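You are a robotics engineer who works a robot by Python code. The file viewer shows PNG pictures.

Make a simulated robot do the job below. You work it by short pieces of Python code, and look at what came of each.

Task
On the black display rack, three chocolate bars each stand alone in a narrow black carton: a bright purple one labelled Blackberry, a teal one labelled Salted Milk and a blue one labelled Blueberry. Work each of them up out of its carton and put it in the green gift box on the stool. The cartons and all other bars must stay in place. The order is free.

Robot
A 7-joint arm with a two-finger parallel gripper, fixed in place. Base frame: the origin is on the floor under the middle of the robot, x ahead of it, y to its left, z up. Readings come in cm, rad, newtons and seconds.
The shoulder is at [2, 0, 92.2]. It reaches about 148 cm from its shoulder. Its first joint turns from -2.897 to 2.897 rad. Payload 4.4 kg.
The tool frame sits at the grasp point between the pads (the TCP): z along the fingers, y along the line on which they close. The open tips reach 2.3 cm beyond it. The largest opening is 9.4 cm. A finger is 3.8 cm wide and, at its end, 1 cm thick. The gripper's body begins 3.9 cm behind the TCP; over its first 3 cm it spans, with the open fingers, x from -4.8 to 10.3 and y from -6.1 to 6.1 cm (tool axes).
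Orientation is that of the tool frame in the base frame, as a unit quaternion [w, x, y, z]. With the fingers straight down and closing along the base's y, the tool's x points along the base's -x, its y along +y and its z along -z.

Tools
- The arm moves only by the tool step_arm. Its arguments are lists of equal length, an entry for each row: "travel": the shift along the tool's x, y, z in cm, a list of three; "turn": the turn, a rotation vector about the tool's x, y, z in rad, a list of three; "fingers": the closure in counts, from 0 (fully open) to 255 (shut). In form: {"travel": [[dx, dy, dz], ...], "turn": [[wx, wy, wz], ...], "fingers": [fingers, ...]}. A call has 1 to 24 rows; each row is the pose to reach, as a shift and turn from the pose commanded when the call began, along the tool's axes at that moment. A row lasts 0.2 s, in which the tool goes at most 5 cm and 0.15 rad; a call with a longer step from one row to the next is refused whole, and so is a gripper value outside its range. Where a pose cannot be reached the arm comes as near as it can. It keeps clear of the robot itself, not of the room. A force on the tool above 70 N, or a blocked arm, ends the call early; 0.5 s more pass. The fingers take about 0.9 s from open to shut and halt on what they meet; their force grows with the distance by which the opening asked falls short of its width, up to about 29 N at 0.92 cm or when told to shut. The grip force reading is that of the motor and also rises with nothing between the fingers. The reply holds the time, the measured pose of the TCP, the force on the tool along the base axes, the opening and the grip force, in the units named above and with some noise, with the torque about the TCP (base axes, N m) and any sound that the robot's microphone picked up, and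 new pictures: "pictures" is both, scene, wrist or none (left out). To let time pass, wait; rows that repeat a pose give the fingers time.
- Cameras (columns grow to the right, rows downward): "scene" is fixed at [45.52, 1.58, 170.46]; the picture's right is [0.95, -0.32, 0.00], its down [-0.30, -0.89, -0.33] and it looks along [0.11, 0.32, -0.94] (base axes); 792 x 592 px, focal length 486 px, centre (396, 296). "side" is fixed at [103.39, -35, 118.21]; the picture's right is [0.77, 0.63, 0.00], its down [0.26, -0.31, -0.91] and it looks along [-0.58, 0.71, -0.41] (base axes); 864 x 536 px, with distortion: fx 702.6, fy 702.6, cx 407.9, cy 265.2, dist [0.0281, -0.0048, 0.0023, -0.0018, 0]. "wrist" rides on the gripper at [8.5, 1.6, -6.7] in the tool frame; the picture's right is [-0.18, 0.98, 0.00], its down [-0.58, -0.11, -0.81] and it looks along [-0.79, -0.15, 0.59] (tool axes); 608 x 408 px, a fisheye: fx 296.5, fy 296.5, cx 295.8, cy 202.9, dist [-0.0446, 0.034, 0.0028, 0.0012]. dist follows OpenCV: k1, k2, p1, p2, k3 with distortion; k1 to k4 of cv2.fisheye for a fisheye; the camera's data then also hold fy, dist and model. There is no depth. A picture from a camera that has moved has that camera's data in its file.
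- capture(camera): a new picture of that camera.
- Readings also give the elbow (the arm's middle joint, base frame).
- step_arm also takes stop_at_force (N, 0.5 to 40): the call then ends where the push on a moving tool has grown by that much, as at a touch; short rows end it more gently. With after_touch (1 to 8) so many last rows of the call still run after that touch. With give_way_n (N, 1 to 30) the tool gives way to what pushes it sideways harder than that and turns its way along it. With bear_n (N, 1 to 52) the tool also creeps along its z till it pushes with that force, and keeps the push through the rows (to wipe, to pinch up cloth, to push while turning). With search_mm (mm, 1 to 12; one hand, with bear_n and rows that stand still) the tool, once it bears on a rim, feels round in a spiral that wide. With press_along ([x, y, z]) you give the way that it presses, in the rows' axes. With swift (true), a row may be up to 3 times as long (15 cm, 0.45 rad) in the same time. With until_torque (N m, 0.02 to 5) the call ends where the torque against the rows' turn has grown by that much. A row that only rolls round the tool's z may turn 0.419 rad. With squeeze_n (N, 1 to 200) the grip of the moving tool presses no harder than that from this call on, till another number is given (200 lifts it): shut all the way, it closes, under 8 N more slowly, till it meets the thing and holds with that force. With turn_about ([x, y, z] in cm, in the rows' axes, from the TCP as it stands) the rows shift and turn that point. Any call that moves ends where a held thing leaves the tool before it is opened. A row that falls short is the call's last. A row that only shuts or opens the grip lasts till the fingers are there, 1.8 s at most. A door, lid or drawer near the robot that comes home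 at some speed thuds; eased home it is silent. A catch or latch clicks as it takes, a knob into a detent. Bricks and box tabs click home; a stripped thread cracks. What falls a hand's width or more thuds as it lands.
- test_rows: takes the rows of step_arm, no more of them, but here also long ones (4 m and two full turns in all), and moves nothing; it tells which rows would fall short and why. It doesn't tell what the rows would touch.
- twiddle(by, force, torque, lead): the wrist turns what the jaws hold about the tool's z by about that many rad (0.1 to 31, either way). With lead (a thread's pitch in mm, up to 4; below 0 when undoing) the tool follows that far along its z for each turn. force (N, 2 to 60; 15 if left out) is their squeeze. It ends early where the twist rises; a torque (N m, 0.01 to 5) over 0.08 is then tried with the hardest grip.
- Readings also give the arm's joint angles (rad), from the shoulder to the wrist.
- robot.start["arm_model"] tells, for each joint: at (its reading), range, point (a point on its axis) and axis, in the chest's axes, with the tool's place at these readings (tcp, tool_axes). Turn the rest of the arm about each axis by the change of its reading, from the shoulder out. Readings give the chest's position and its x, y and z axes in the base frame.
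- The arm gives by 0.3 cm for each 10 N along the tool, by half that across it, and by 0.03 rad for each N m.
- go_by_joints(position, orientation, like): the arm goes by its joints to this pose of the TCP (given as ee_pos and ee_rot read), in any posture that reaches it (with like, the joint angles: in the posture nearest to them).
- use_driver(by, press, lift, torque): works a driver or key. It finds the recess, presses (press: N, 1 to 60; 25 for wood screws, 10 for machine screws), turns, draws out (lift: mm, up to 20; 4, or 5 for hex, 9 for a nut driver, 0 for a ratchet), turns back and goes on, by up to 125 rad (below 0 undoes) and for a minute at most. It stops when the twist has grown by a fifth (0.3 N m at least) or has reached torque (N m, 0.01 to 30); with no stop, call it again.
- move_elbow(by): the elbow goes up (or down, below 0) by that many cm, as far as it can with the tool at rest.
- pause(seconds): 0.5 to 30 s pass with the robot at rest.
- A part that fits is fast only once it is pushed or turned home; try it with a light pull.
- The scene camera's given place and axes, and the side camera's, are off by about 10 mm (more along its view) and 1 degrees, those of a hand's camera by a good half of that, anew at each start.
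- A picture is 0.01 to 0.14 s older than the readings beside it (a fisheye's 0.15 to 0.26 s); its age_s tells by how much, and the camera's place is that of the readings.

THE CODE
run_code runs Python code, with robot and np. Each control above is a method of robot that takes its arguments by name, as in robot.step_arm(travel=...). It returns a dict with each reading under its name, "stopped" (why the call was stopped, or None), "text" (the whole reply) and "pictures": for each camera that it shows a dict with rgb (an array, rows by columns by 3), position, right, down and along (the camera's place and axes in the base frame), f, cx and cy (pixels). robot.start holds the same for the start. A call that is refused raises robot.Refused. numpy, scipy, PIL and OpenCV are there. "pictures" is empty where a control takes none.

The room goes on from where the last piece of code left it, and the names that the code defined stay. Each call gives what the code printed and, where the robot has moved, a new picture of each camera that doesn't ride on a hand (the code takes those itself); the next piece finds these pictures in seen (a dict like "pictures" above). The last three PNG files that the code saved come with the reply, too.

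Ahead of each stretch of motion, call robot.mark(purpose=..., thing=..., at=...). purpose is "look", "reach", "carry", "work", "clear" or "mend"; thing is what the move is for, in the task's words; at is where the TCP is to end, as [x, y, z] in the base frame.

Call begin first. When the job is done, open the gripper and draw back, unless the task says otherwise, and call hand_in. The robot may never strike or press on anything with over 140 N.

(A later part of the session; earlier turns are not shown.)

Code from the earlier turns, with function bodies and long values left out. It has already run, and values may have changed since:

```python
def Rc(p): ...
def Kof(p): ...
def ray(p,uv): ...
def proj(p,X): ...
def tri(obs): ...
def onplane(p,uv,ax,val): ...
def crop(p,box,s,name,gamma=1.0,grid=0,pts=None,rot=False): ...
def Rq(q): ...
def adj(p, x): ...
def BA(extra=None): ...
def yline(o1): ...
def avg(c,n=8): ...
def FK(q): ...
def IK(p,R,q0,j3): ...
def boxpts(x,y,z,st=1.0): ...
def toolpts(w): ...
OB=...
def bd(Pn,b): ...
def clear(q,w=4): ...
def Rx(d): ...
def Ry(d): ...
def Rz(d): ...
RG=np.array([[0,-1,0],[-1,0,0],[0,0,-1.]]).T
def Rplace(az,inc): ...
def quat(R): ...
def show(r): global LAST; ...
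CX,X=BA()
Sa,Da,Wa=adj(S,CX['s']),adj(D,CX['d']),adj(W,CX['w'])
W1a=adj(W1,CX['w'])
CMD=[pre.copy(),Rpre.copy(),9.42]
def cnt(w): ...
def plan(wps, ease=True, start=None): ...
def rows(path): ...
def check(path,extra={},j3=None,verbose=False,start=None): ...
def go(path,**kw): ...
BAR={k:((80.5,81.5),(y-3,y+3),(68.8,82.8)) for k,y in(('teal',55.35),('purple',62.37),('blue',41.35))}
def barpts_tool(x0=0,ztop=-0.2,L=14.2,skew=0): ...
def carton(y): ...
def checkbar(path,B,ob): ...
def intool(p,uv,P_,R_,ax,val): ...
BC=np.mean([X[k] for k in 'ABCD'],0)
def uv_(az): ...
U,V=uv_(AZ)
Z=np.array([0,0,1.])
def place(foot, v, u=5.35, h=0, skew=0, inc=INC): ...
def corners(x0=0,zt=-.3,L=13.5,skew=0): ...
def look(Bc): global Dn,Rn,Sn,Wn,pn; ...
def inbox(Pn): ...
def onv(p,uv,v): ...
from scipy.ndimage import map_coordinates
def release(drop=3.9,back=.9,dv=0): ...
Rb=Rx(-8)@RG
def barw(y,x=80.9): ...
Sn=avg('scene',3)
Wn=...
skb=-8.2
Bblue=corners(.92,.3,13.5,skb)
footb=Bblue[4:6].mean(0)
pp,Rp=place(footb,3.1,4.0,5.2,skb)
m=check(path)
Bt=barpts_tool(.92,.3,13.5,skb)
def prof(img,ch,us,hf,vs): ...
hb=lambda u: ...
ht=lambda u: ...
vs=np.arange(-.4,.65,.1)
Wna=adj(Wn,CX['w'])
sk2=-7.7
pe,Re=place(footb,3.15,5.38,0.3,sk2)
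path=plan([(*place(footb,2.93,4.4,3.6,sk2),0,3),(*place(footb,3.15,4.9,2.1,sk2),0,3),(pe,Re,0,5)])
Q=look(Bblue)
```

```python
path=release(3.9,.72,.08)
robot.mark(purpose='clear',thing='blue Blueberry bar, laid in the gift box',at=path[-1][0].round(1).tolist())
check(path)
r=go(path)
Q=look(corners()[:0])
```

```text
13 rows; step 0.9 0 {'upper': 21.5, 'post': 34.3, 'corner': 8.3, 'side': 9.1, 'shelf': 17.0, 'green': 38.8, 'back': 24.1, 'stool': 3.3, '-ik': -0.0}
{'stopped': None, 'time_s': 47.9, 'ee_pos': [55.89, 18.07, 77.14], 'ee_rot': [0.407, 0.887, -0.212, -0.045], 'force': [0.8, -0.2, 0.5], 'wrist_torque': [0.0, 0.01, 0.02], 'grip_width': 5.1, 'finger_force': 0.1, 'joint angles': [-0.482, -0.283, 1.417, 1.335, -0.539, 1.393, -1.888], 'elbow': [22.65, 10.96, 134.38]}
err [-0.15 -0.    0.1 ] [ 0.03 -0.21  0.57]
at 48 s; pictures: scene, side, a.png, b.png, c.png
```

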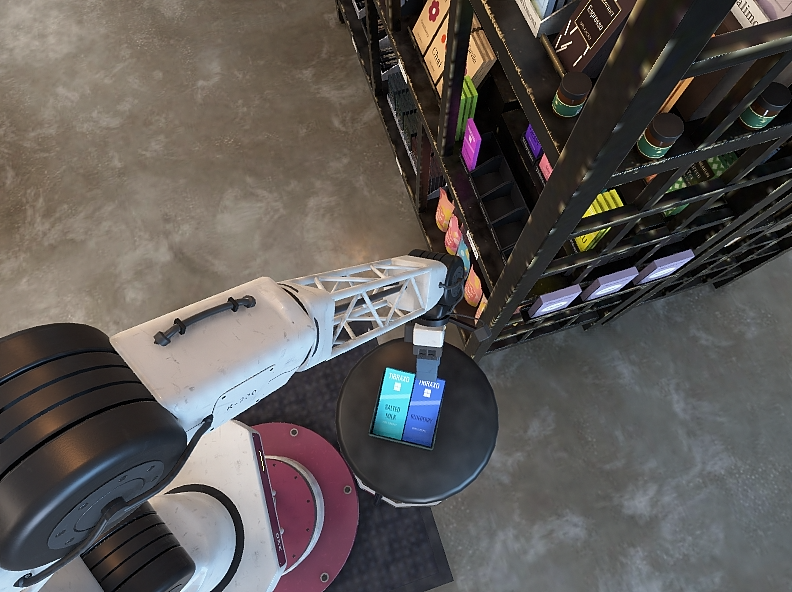

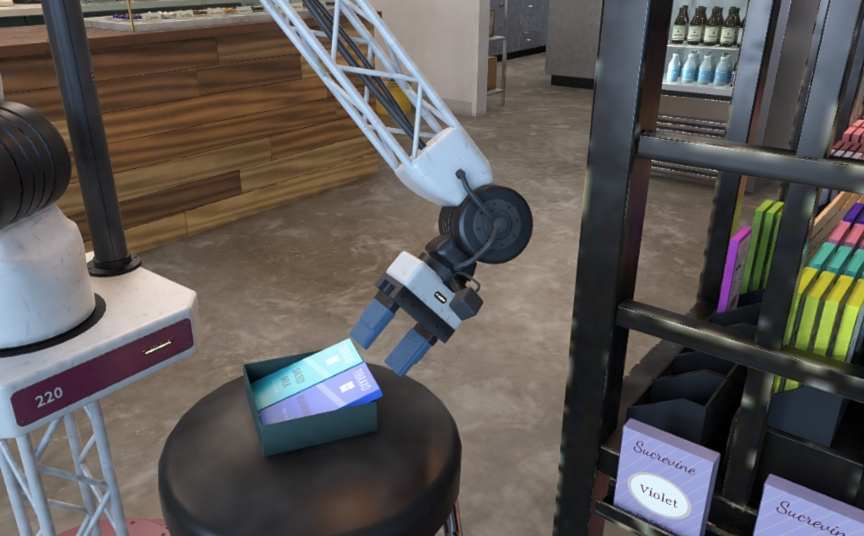

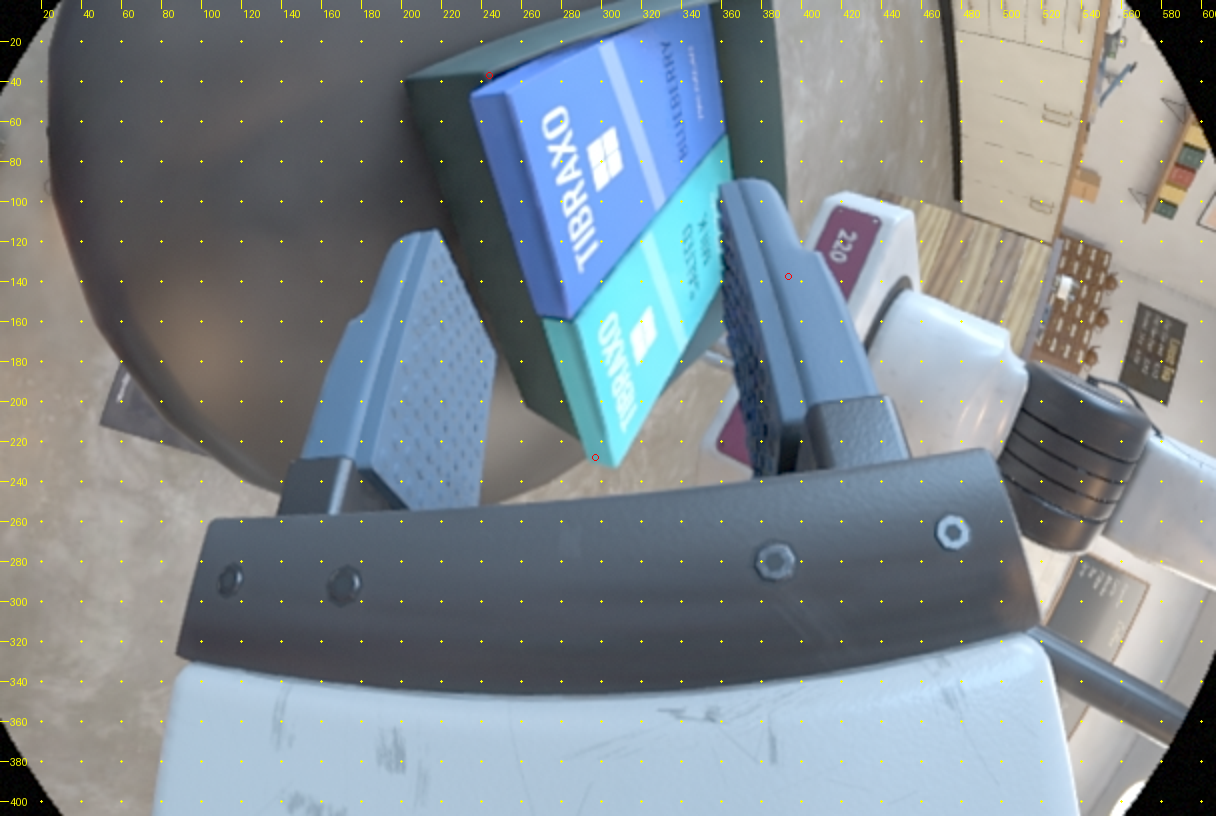

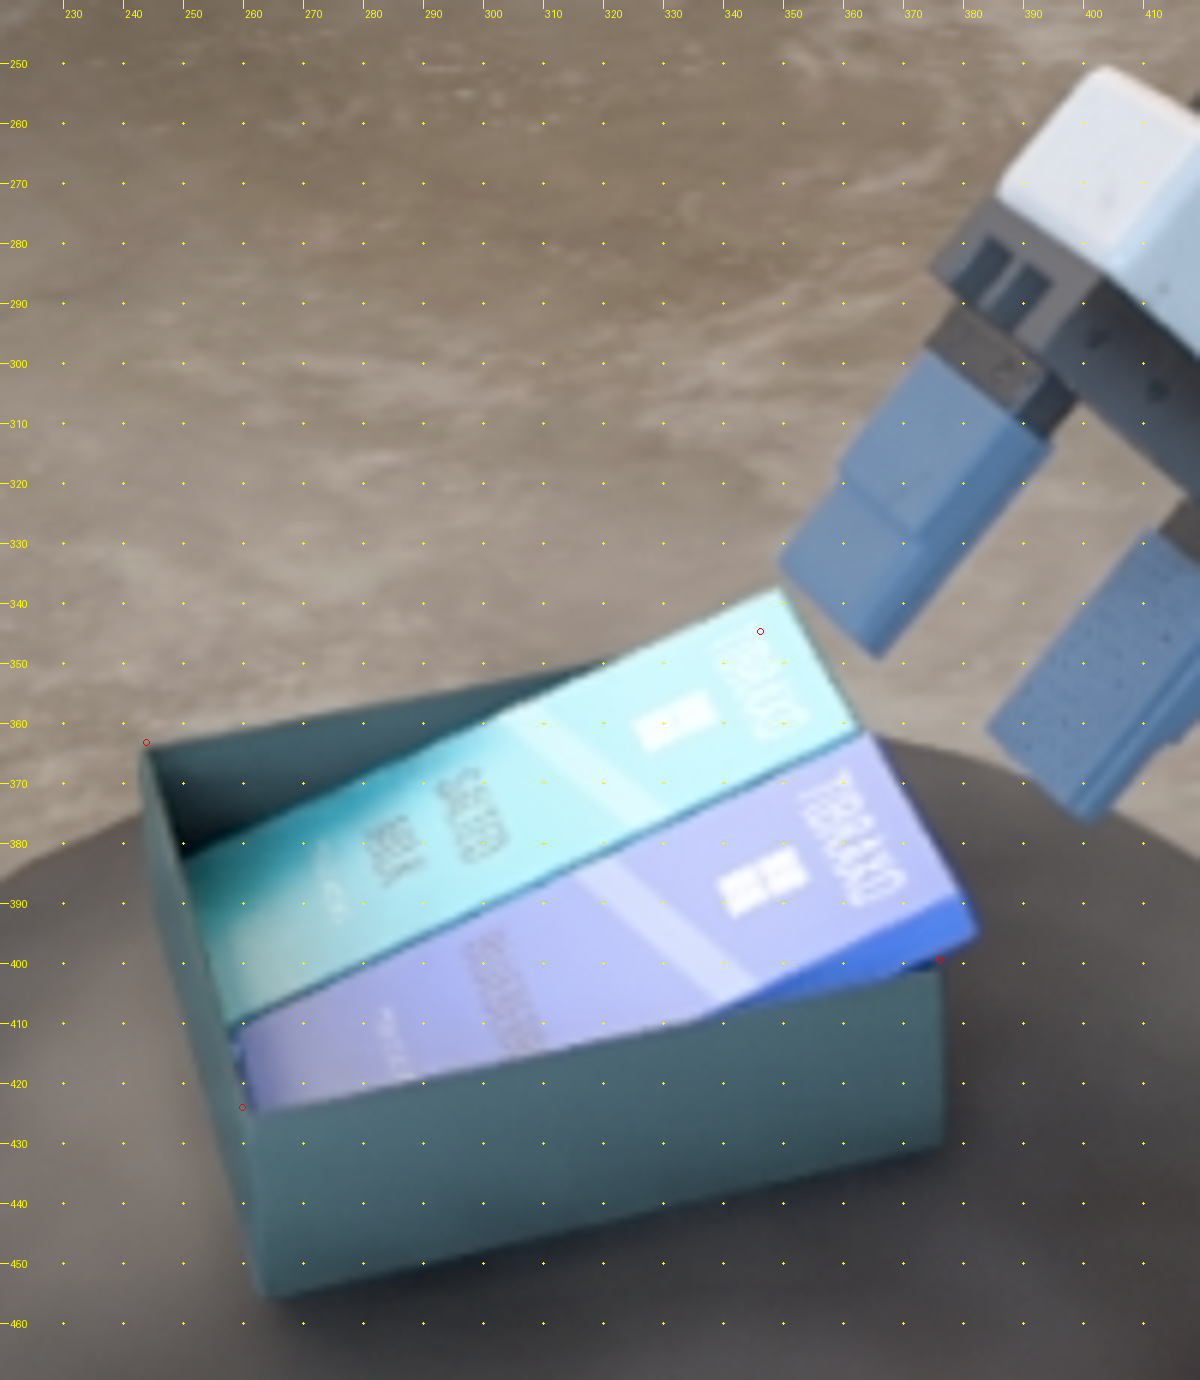

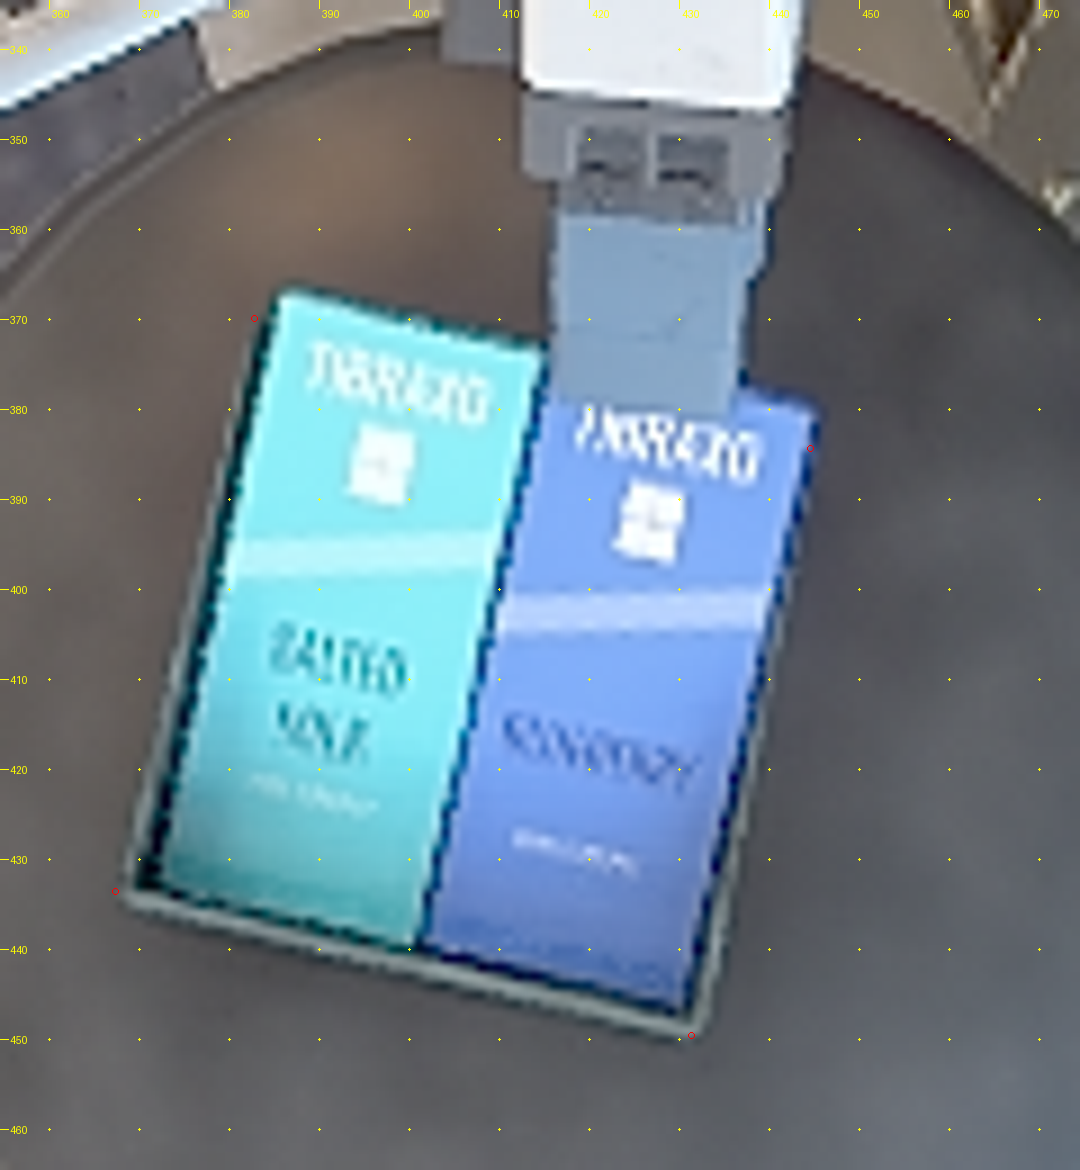

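```python
print('post base',[onplane(Sa,uv,2,68.7) for uv in [(441,156),(452,155)]],[onplane(Da,uv,2,68.7) for uv in [(697,302),(716,307)]],[onplane(W1a,uv,2,68.7) for uv in [(317,117),(343,119)]])
print('post high',[onplane(Sa,uv,0,79.1) for uv in[(473,5),(466,60),(458,110)]],[onplane(Sa,uv,0,76.2) for uv in[(457,5),(451,70),(443,145)]])
OB['post']=((75.9,79.3),(66.6,70),(0,190))
Rpu=Rx(8)@RG;gp=np.array([81.0,61.0,82.7])
p_=CMD[0]
path1=plan([(p_+[1.5,4.5,3.5],Rplace(232,50)@Ry(7),5.2,4),([63,45,85.5],Rplace(198,85),5.2,9),([74,59.3,86.0],Ry(-20)@Rpu,5.2,9)])
check(path1,{'purple':BAR['purple']})
path2=plan([([80.1,60.2,85.4],Ry(-18)@Rpu,5.2,5),(gp,Rpu,3.0,6)],start=path1[-1])
check(path2,{'purple':BAR['purple']},j3=1.25,start=path1[-1],verbose=True)
print(robot.test_rows(**rows(path1))['text'])
```

```text
post base [array([76.23, 66.97, 68.7 ]), array([78.89, 66.41, 68.7 ])] [array([75.59, 67.23, 68.7 ]), array([78.36, 67.32, 68.7 ])] [array([79.06, 66.58, 68.7 ]), array([76.28, 66.54, 68.7 ])]
post high [array([ 79.1 ,  67.92, 108.88]), array([79.1 , 67.32, 97.6 ]), array([79.1 , 67.38, 83.66])] [array([ 76.2 ,  68.03, 109.56]), array([76.2 , 67.25, 96.12]), array([76.2 , 66.58, 73.61])]
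22 rows; step 3.01 0.115 {'upper': 7.7, 'post': 3.6, 'corner': 5.9, 'side': 6.6, 'shelf': 14.3, 'green': 8.4, 'back': 12.7, 'stool': 4.8, 'purple': 3.22, '-ik': -0.0}
[74.59 59.37 85.97] 5.2 [-0.71 -0.02  1.25  0.92 -0.19  0.64 -0.76] {'upper': 7.5, 'post': 3.3, 'corner': 16.8, 'side': 18.4, 'shelf': 14.1, 'green': 8.2, 'back': 12.2, 'stool': 27.4, 'purple': 2.79, '-ik': -0.0}
[76.02 59.54 85.88] 5.2 [-0.7   0.    1.25  0.89 -0.18  0.65 -0.78] {'upper': 6.9, 'post': 2.9, 'corner': 16.8, 'side': 18.3, 'shelf': 13.7, 'green': 7.8, 'back': 10.7, 'stool': 27.7, 'purple': 2.04, '-ik': -0.0}
[77.76 59.77 85.75] 5.2 [-0.69  0.03  1.25  0.84 -0.16  0.67 -0.8 ] {'upper': 6.1, 'post': 2.6, 'corner': 17.0, 'side': 18.4, 'shelf': 13.4, 'green': 7.5, 'back': 9.0, 'stool': 28.0, 'purple': 1.54, '-ik': -0.0}
[79.29 60.01 85.58] 5.2 [-0.68  0.06  1.25  0.8  -0.14  0.69 -0.82] {'upper': 5.3, 'post': 2.4, 'corner': 17.2, 'side': 18.6, 'shelf': 13.2, 'green': 7.3, 'back': 7.5, 'stool': 28.4, 'purple': 1.69, '-ik': -0.0}
[80.1 60.2 85.4] 5.2 [-0.67  0.08  1.25  0.78 -0.13  0.71 -0.84] {'upper': 4.9, 'post': 2.2, 'corner': 16.9, 'side': 18.5, 'shelf': 13.1, 'green': 7.1, 'back': 6.7, 'stool': 28.7, 'purple': 2.12, '-ik': -0.0}
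[80.36 60.37 85.07] 5.0 [-0.67  0.09  1.25  0.75 -0.09  0.74 -0.87] {'upper': 4.7, 'post': 2.0, 'corner': 16.7, 'side': 18.3, 'shelf': 12.8, 'green': 6.9, 'back': 6.6, 'stool': 28.8, 'purple': 1.87, '-ik': -0.0}
[80.58 60.54 84.53] 4.6 [-0.66  0.11  1.25  0.72 -0.03  0.8  -0.91] {'upper': 4.4, 'post': 1.9, 'corner': 16.4, 'side': 18.0, 'shelf': 12.5, 'green': 6.5, 'back': 6.3, 'stool': 28.8, 'purple': 1.64, '-ik': -0.0}
[80.76 60.72 83.91] 4.1 [-0.65  0.14  1.25  0.68  0.03  0.87 -0.94] {'upper': 4.2, 'post': 1.7, 'corner': 15.8, 'side': 17.4, 'shelf': 12.1, 'green': 6.0, 'back': 5.8, 'stool': 28.8, 'purple': 1.41, '-ik': -0.0}
[80.89 60.86 83.32] 3.6 [-0.65  0.17  1.25  0.65  0.08  0.94 -0.97] {'upper': 4.1, 'post': 1.5, 'corner': 15.1, 'side': 16.7, 'shelf': 11.8, 'green': 5.5, 'back': 5.4, 'stool': 28.9, 'purple': 1.2, '-ik': -0.0}
[80.97 60.96 82.87] 3.2 [-0.64  0.19  1.25  0.62  0.12  0.99 -0.99] {'upper': 4.0, 'post': 1.4, 'corner': 14.5, 'side': 16.1, 'shelf': 11.5, 'green': 5.2, 'back': 5.1, 'stool': 28.9, 'purple': 1.05, '-ik': -0.0}
[81.  61.  82.7] 3.0 [-0.64  0.2   1.25  0.61  0.13  1.01 -1.  ] {'upper': 4.1, 'post': 1.4, 'corner': 14.3, 'side': 15.9, 'shelf': 11.4, 'green': 5.0, 'back': 5.0, 'stool': 28.9, 'purple': 1.0, '-ik': -0.0}
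11 rows; step 1.76 0.074 {'upper': 4.0, 'post': 1.4, 'corner': 14.3, 'side': 15.9, 'shelf': 11.4, 'green': 5.0, 'back': 5.0, 'stool': 27.4, 'purple': 1.0, '-ik': -0.0}
every row is in reach
at 48 s; pictures: scene, side
```

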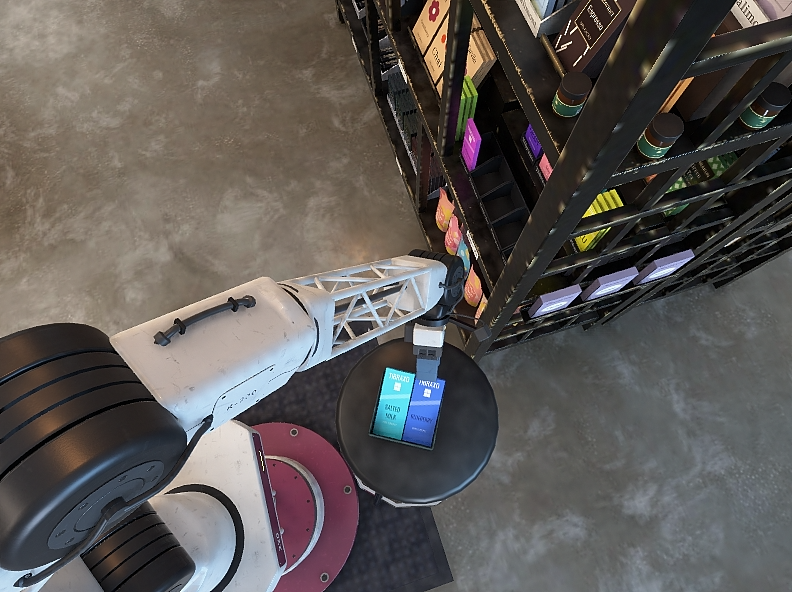

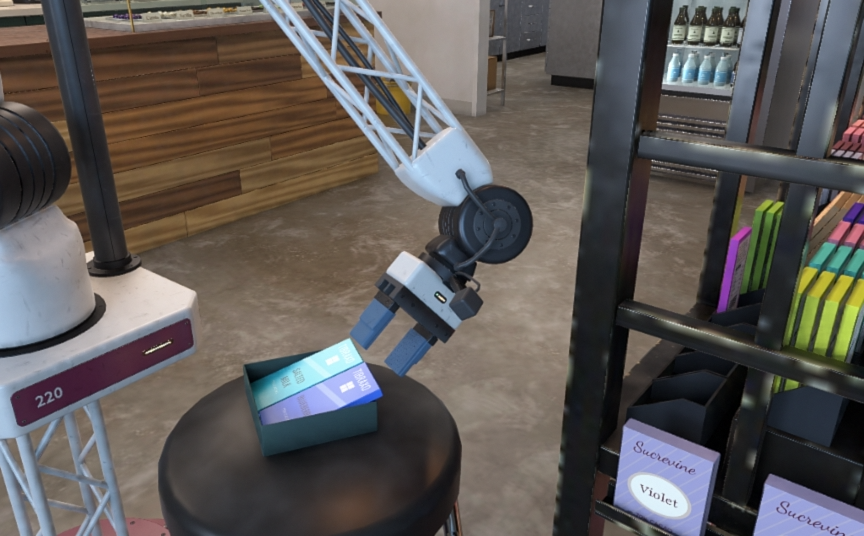

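```python
robot.mark(purpose='reach',thing='bright purple Blackberry bar',at=gp.tolist())
r=go(path1)
Wn=avg('wrist',1)
crop(Wn,(0,0,608,408),2,'a.png',0.7,20,proj(adj(Wn,CX['w']),barw(62.37,81.0)))
if not r['stopped'] and r['joint angles'][2]>1.25:
    path2=plan([([80.1,60.2,85.4],Ry(-18)@Rpu,5.2,5),(gp,Rpu,3.0,6)])
    r=go(path2,stop_at_force=10)
    print(clear(np.array(r['joint angles']),3))
    Wn=avg('wrist',3)
    crop(Wn,(0,0,608,408),2,'b.png',0.7,20,proj(adj(Wn,CX['w']),barw(62.37,81.0)))
```

```text
{'stopped': None, 'time_s': 52.9, 'ee_pos': [73.85, 59.4, 86.02], 'ee_rot': [-0.173, 0.704, -0.685, 0.076], 'force': [0.3, 0.7, -0.9], 'wrist_torque': [-0.01, -0.02, 0.0], 'grip_width': 5.1, 'finger_force': 0.1, 'joint angles': [-0.714, -0.084, 1.377, 0.82, -0.19, 0.677, -0.759], 'elbow': [25.3, 20.47, 130.5]}
err [-0.15  0.1   0.02] [-0.03 -0.34  0.12]
{'stopped': None, 'time_s': 57.6, 'ee_pos': [80.85, 61.01, 82.9], 'ee_rot': [0.053, -0.705, 0.706, 0.049], 'force': [-0.1, 0.9, -0.4], 'wrist_torque': [0.01, 0.0, -0.01], 'grip_width': 2.87, 'finger_force': 0.0, 'joint angles': [-0.639, 0.206, 1.204, 0.66, 0.136, 0.988, -1.004], 'elbow': [34.86, 24.62, 125.79]}
err [-0.15  0.01  0.2 ] [ 0.27 -0.32 -0.1 ]
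{'upper': 3.8, 'post': 1.3, 'corner': 14.4, 'side': 16.0, 'shelf': 11.5, 'green': 5.1, 'back': 5.1, 'stool': 28.9}
at 58 s; pictures: scene, side, a.png, b.png
```

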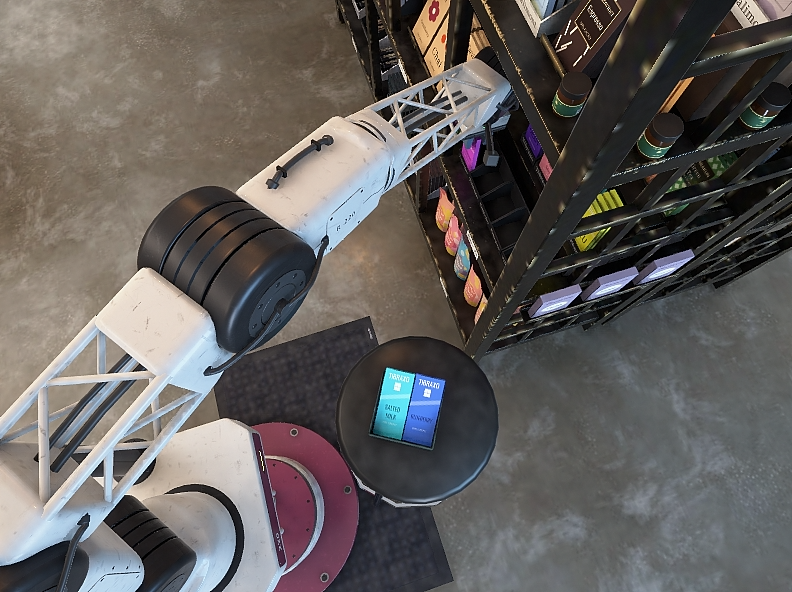

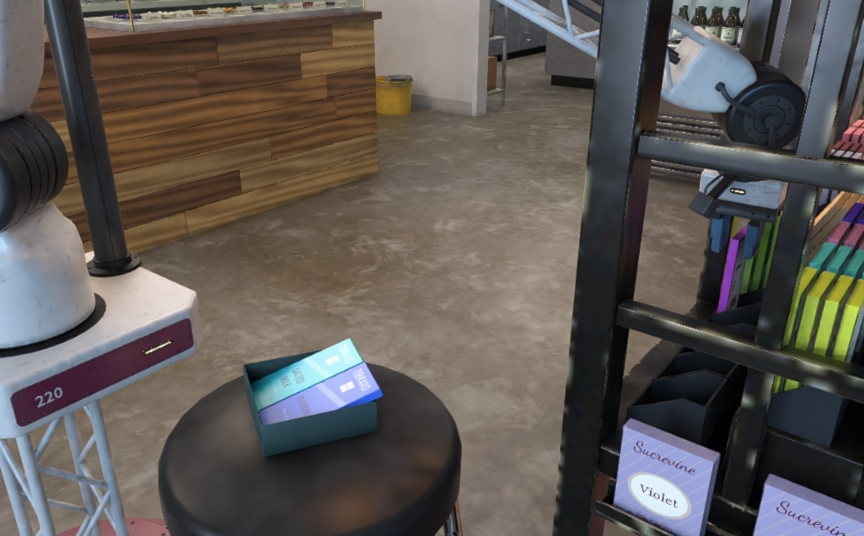

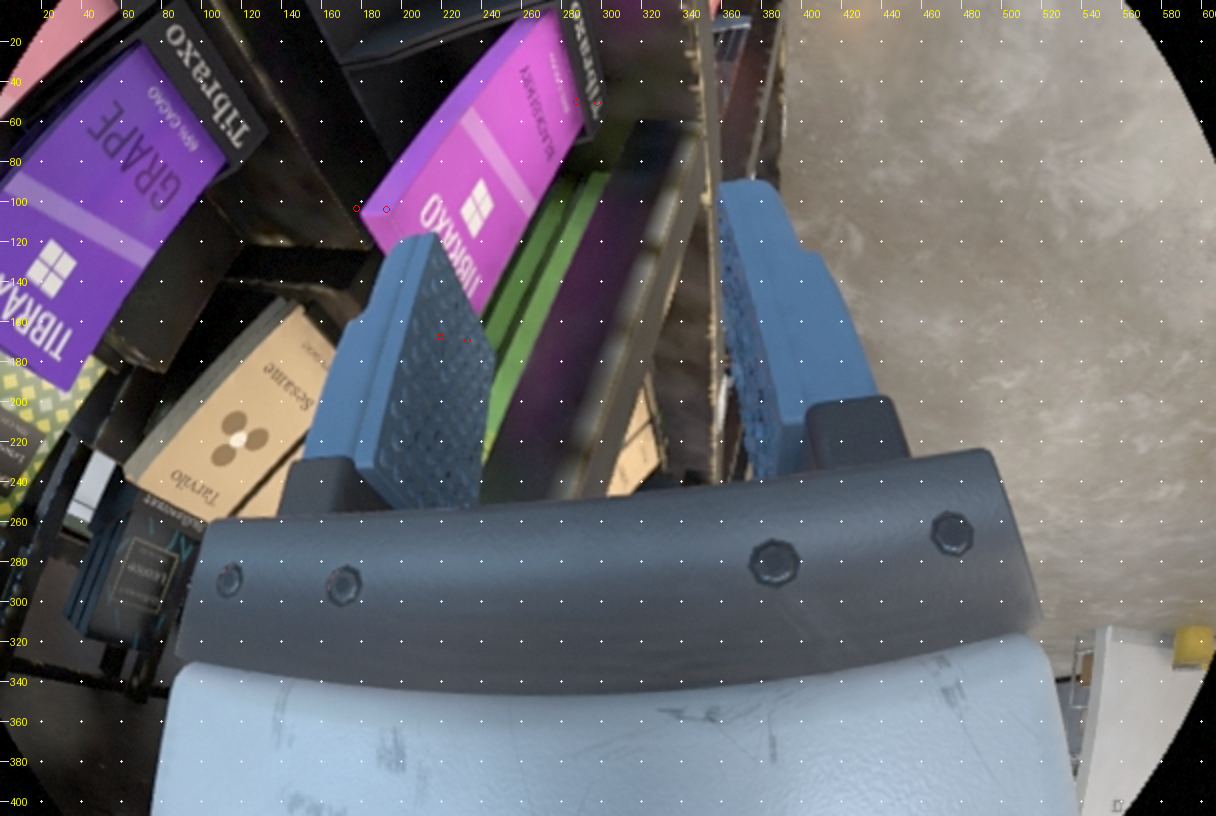

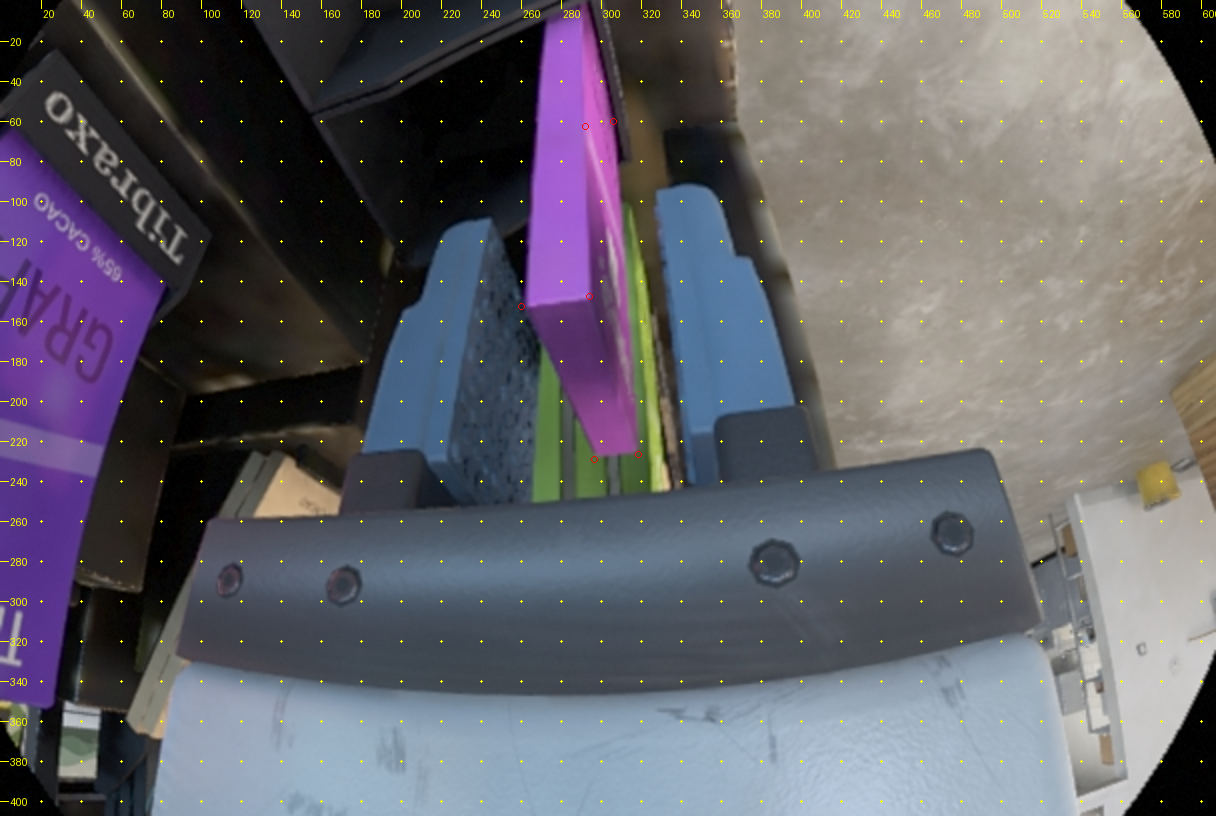

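```python
r=go([(CMD[0],CMD[1],0.0)],squeeze_n=15)
pg=np.array(r['ee_pos']);Rg=Rq(r['ee_rot'])
Bpur=(barw(62.37,pg[0])-pg)@Rg;print(Bpur,Bpur[:4].mean(0))
if 0.8<r['grip_width']<1.3:
    robot.mark(purpose='work',thing='bright purple Blackberry bar, up out of its carton',at=[78.2,60.9,87.0])
    lift=plan([([80.4,61.0,84.3],Ry(-6)@Rpu,0,3),([78.2,60.9,87.0],Ry(-16)@Rpu,0,4)])
    m=check(lift)
    if m['upper']>2 and m['post']>1:
        r=go(lift,stop_at_force=8)
        Wn=avg('wrist',3);Dn=avg('side',3)
        crop(Wn,(0,0,608,408),2,'a.png',0.6,20)
        crop(Dn,(620,170,790,430),5,'b.png',0.6,10,proj(Da,Bpur@Rq(r['ee_rot']).T+r['ee_pos']))
```

```text
{'stopped': None, 'time_s': 59.0, 'ee_pos': [80.85, 61.02, 82.91], 'ee_rot': [0.053, -0.705, 0.706, 0.049], 'force': [-0.1, 0.1, 0.4], 'wrist_torque': [0.02, 0.0, -0.04], 'grip_width': 1.09, 'finger_force': 14.3, 'joint angles': [-0.639, 0.204, 1.204, 0.66, 0.136, 0.988, -1.004], 'elbow': [34.98, 24.5, 125.88]}
err [-0.15  0.02  0.21] [ 0.27 -0.32 -0.1 ]
[[-4.29 -0.52  0.74]
 [ 1.65 -0.53 -0.13]
 [-4.29  0.54  0.73]
 [ 1.65  0.53 -0.13]
 [-2.35 -0.45 14.1 ]
 [ 3.59 -0.46 13.23]
 [-2.35  0.61 14.09]
 [ 3.59  0.6  13.23]] [-1.32  0.    0.3 ]
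7 rows; step 1.16 0.058 {'upper': 3.6, 'post': 1.4, 'corner': 14.5, 'side': 16.1, 'shelf': 11.6, 'green': 5.2, 'back': 5.2, 'stool': 28.9, '-ik': -0.0}
{'stopped': None, 'time_s': 61.6, 'ee_pos': [78.02, 61.11, 87.16], 'ee_rot': [-0.147, 0.707, -0.69, 0.05], 'force': [0.0, -0.2, -0.4], 'wrist_torque': [0.0, -0.01, -0.01], 'grip_width': 1.09, 'finger_force': 14.1, 'joint angles': [-0.689, 0.031, 1.293, 0.745, -0.096, 0.77, -0.846], 'elbow': [28.81, 22.41, 129.52]}
err [-0.18  0.21  0.16] [-0.09 -0.07  0.25]
at 62 s; pictures: scene, side, a.png, b.png
```

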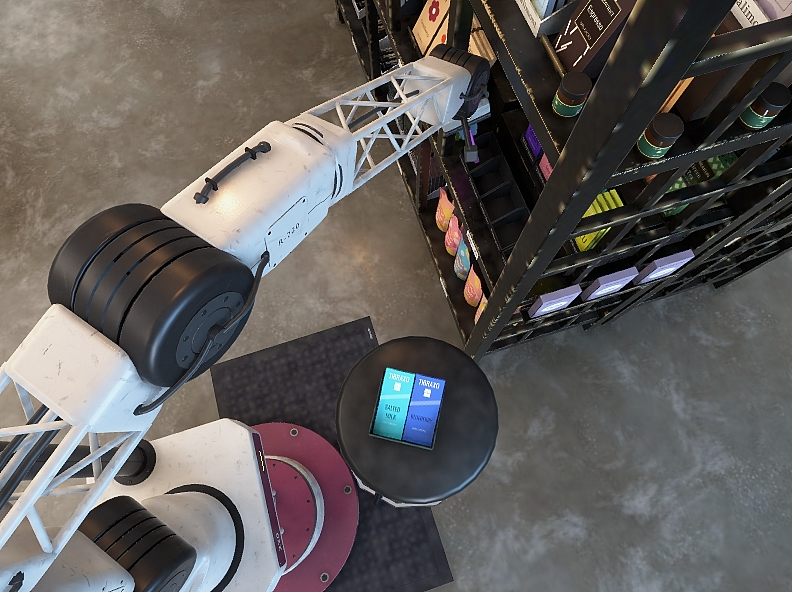

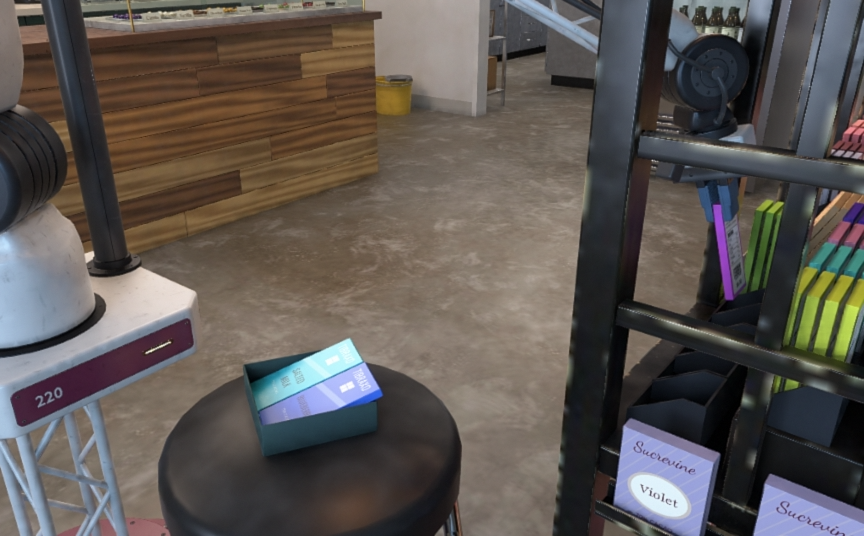

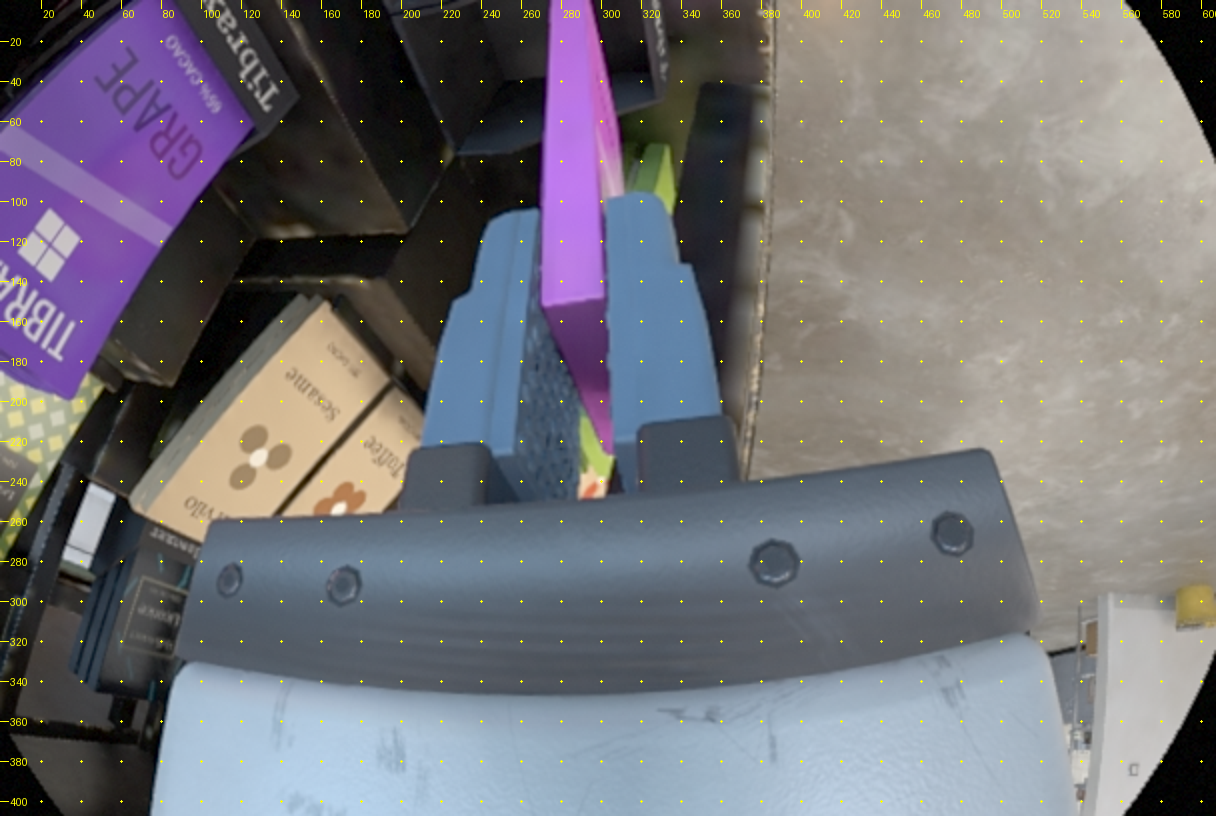

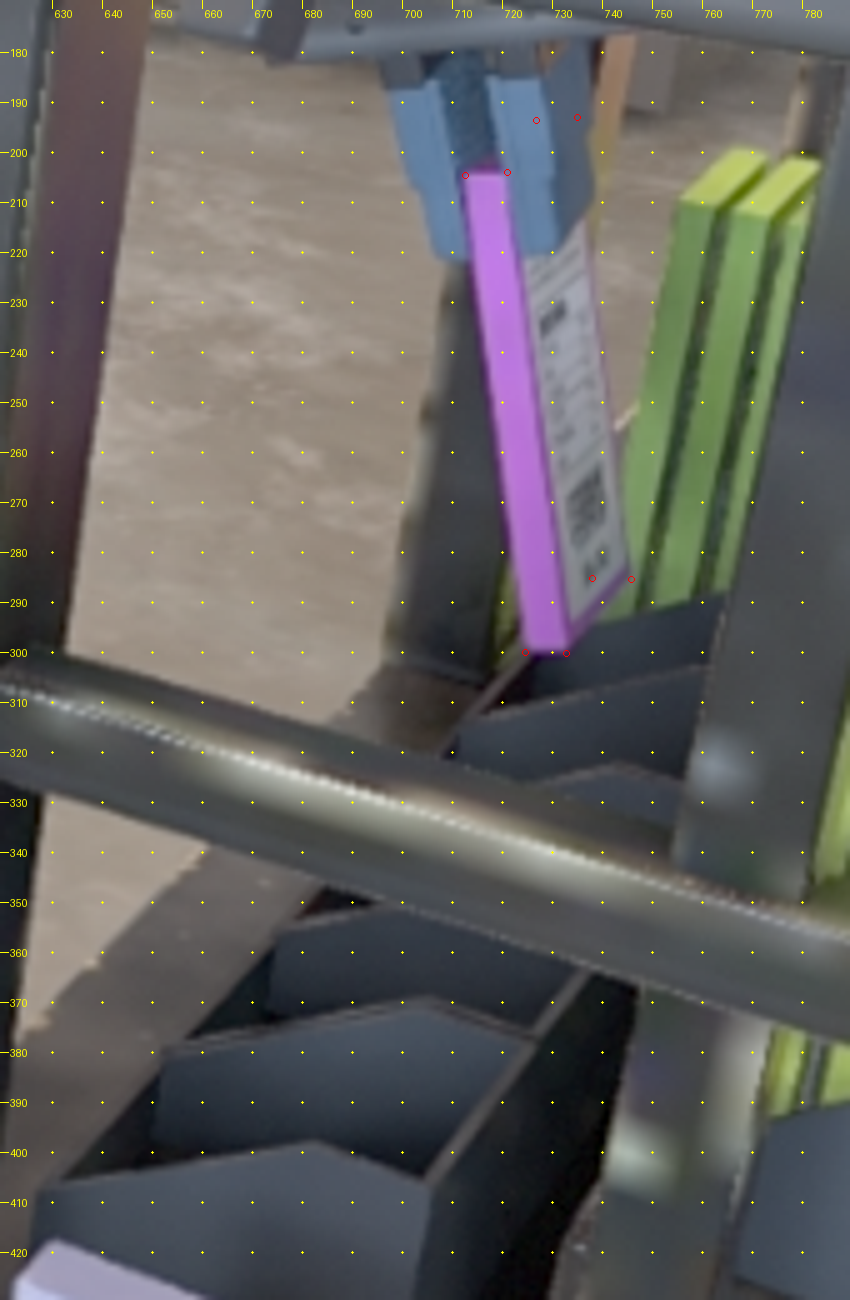

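```python
skp=8.27;Bpur=corners(-1.32,.3,13.5,skp);footp=Bpur[4:6].mean(0);print(footp)
pp,Rp=place(footp,0.2,4.3,5.4,skp)
path=plan([([70.5,58.5,88.2],Ry(-13)@Rpu,0,6),([58.5,38,89],Rplace(205,77)@Ry(-skp),0,8),(pp,Rp,0,10)])
m=check(path)
Bt=barpts_tool(-1.32,.3,13.5,skp)
checkbar(path[:7],Bt,{'post':OB['post'],'lip':carton(62.37)['lip'],'sidewall':((80,83),(58.6,59.1),(68,73.8))})
print([inbox(b@footp+a) for a,b,c in path[-10:]])
if m['post']>1.2:
    robot.mark(purpose='carry',thing='bright purple Blackberry bar to the green gift box',at=place(footp,.2,5.4,1.6,skp)[0].round(1).tolist())
    r=go(path)
    Q=look(Bpur);print(inbox(Q[:8]))
```

```text
[ 0.62 -0.53 13.66]
24 rows; step 3.56 0.113 {'upper': 4.5, 'post': 1.6, 'corner': 5.6, 'side': 6.4, 'shelf': 15.4, 'green': 6.6, 'back': 9.4, 'stool': 12.3, '-ik': -0.0}
[77.82 60.82 87.07] low 73.83 {'post': 1.44, 'lip': 2.3, 'sidewall': 0.05}
[76.82 60.57 87.25] low 73.99 {'post': 1.68, 'lip': 2.29, 'sidewall': 0.22}
[75.38 60.2  87.5 ] low 74.21 {'post': 2.05, 'lip': 2.8, 'sidewall': 0.91}
[73.72 59.72 87.77] low 74.45 {'post': 2.57, 'lip': 3.77, 'sidewall': 2.56}
[72.03 59.14 88.02] low 74.66 {'post': 3.18, 'lip': 5.23, 'sidewall': 4.39}
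[70.5 58.5 88.2] low 74.81 {'post': 4.24, 'lip': 6.73, 'sidewall': 6.08}
[69.01 57.37 88.34] low 74.88 {'post': 6.17, 'lip': 8.4, 'sidewall': 7.88}
[array([-22.82,  -7.92,   7.15]), array([-18.92,  -7.3 ,   6.99]), array([-14.79,  -6.43,   6.72]), array([-10.64,  -5.34,   6.43]), array([-6.68, -4.13,  6.14]), array([-3.1 , -2.88,  5.89]), array([-0.07, -1.7 ,  5.68]), array([ 2.27, -0.72,  5.53]), array([ 3.77, -0.05,  5.44]), array([4.3, 0.2, 5.4])]
{'stopped': None, 'time_s': 66.8, 'ee_pos': [53.38, 15.37, 83.59], 'ee_rot': [0.371, 0.872, -0.27, -0.168], 'force': [-0.1, 0.4, -0.6], 'wrist_torque': [0.02, -0.04, 0.01], 'grip_width': 1.09, 'finger_force': 14.7, 'joint angles': [-0.396, -0.379, 1.396, 1.367, -0.33, 1.546, -2.002], 'elbow': [19.45, 7.3, 137.45]}
err [0.01 0.13 0.19] [ 0.22 -0.42  0.15]
[[-5.84 -2.85 14.61]
 [-5.86  3.15 14.63]
 [-5.13 -2.86 15.39]
 [-5.15  3.14 15.42]
 [ 4.12 -2.79  5.5 ]
 [ 4.11  3.21  5.53]
 [ 4.84 -2.79  6.29]
 [ 4.82  3.21  6.31]]
at 67 s; pictures: scene, side, a.png, b.png, c.png
```

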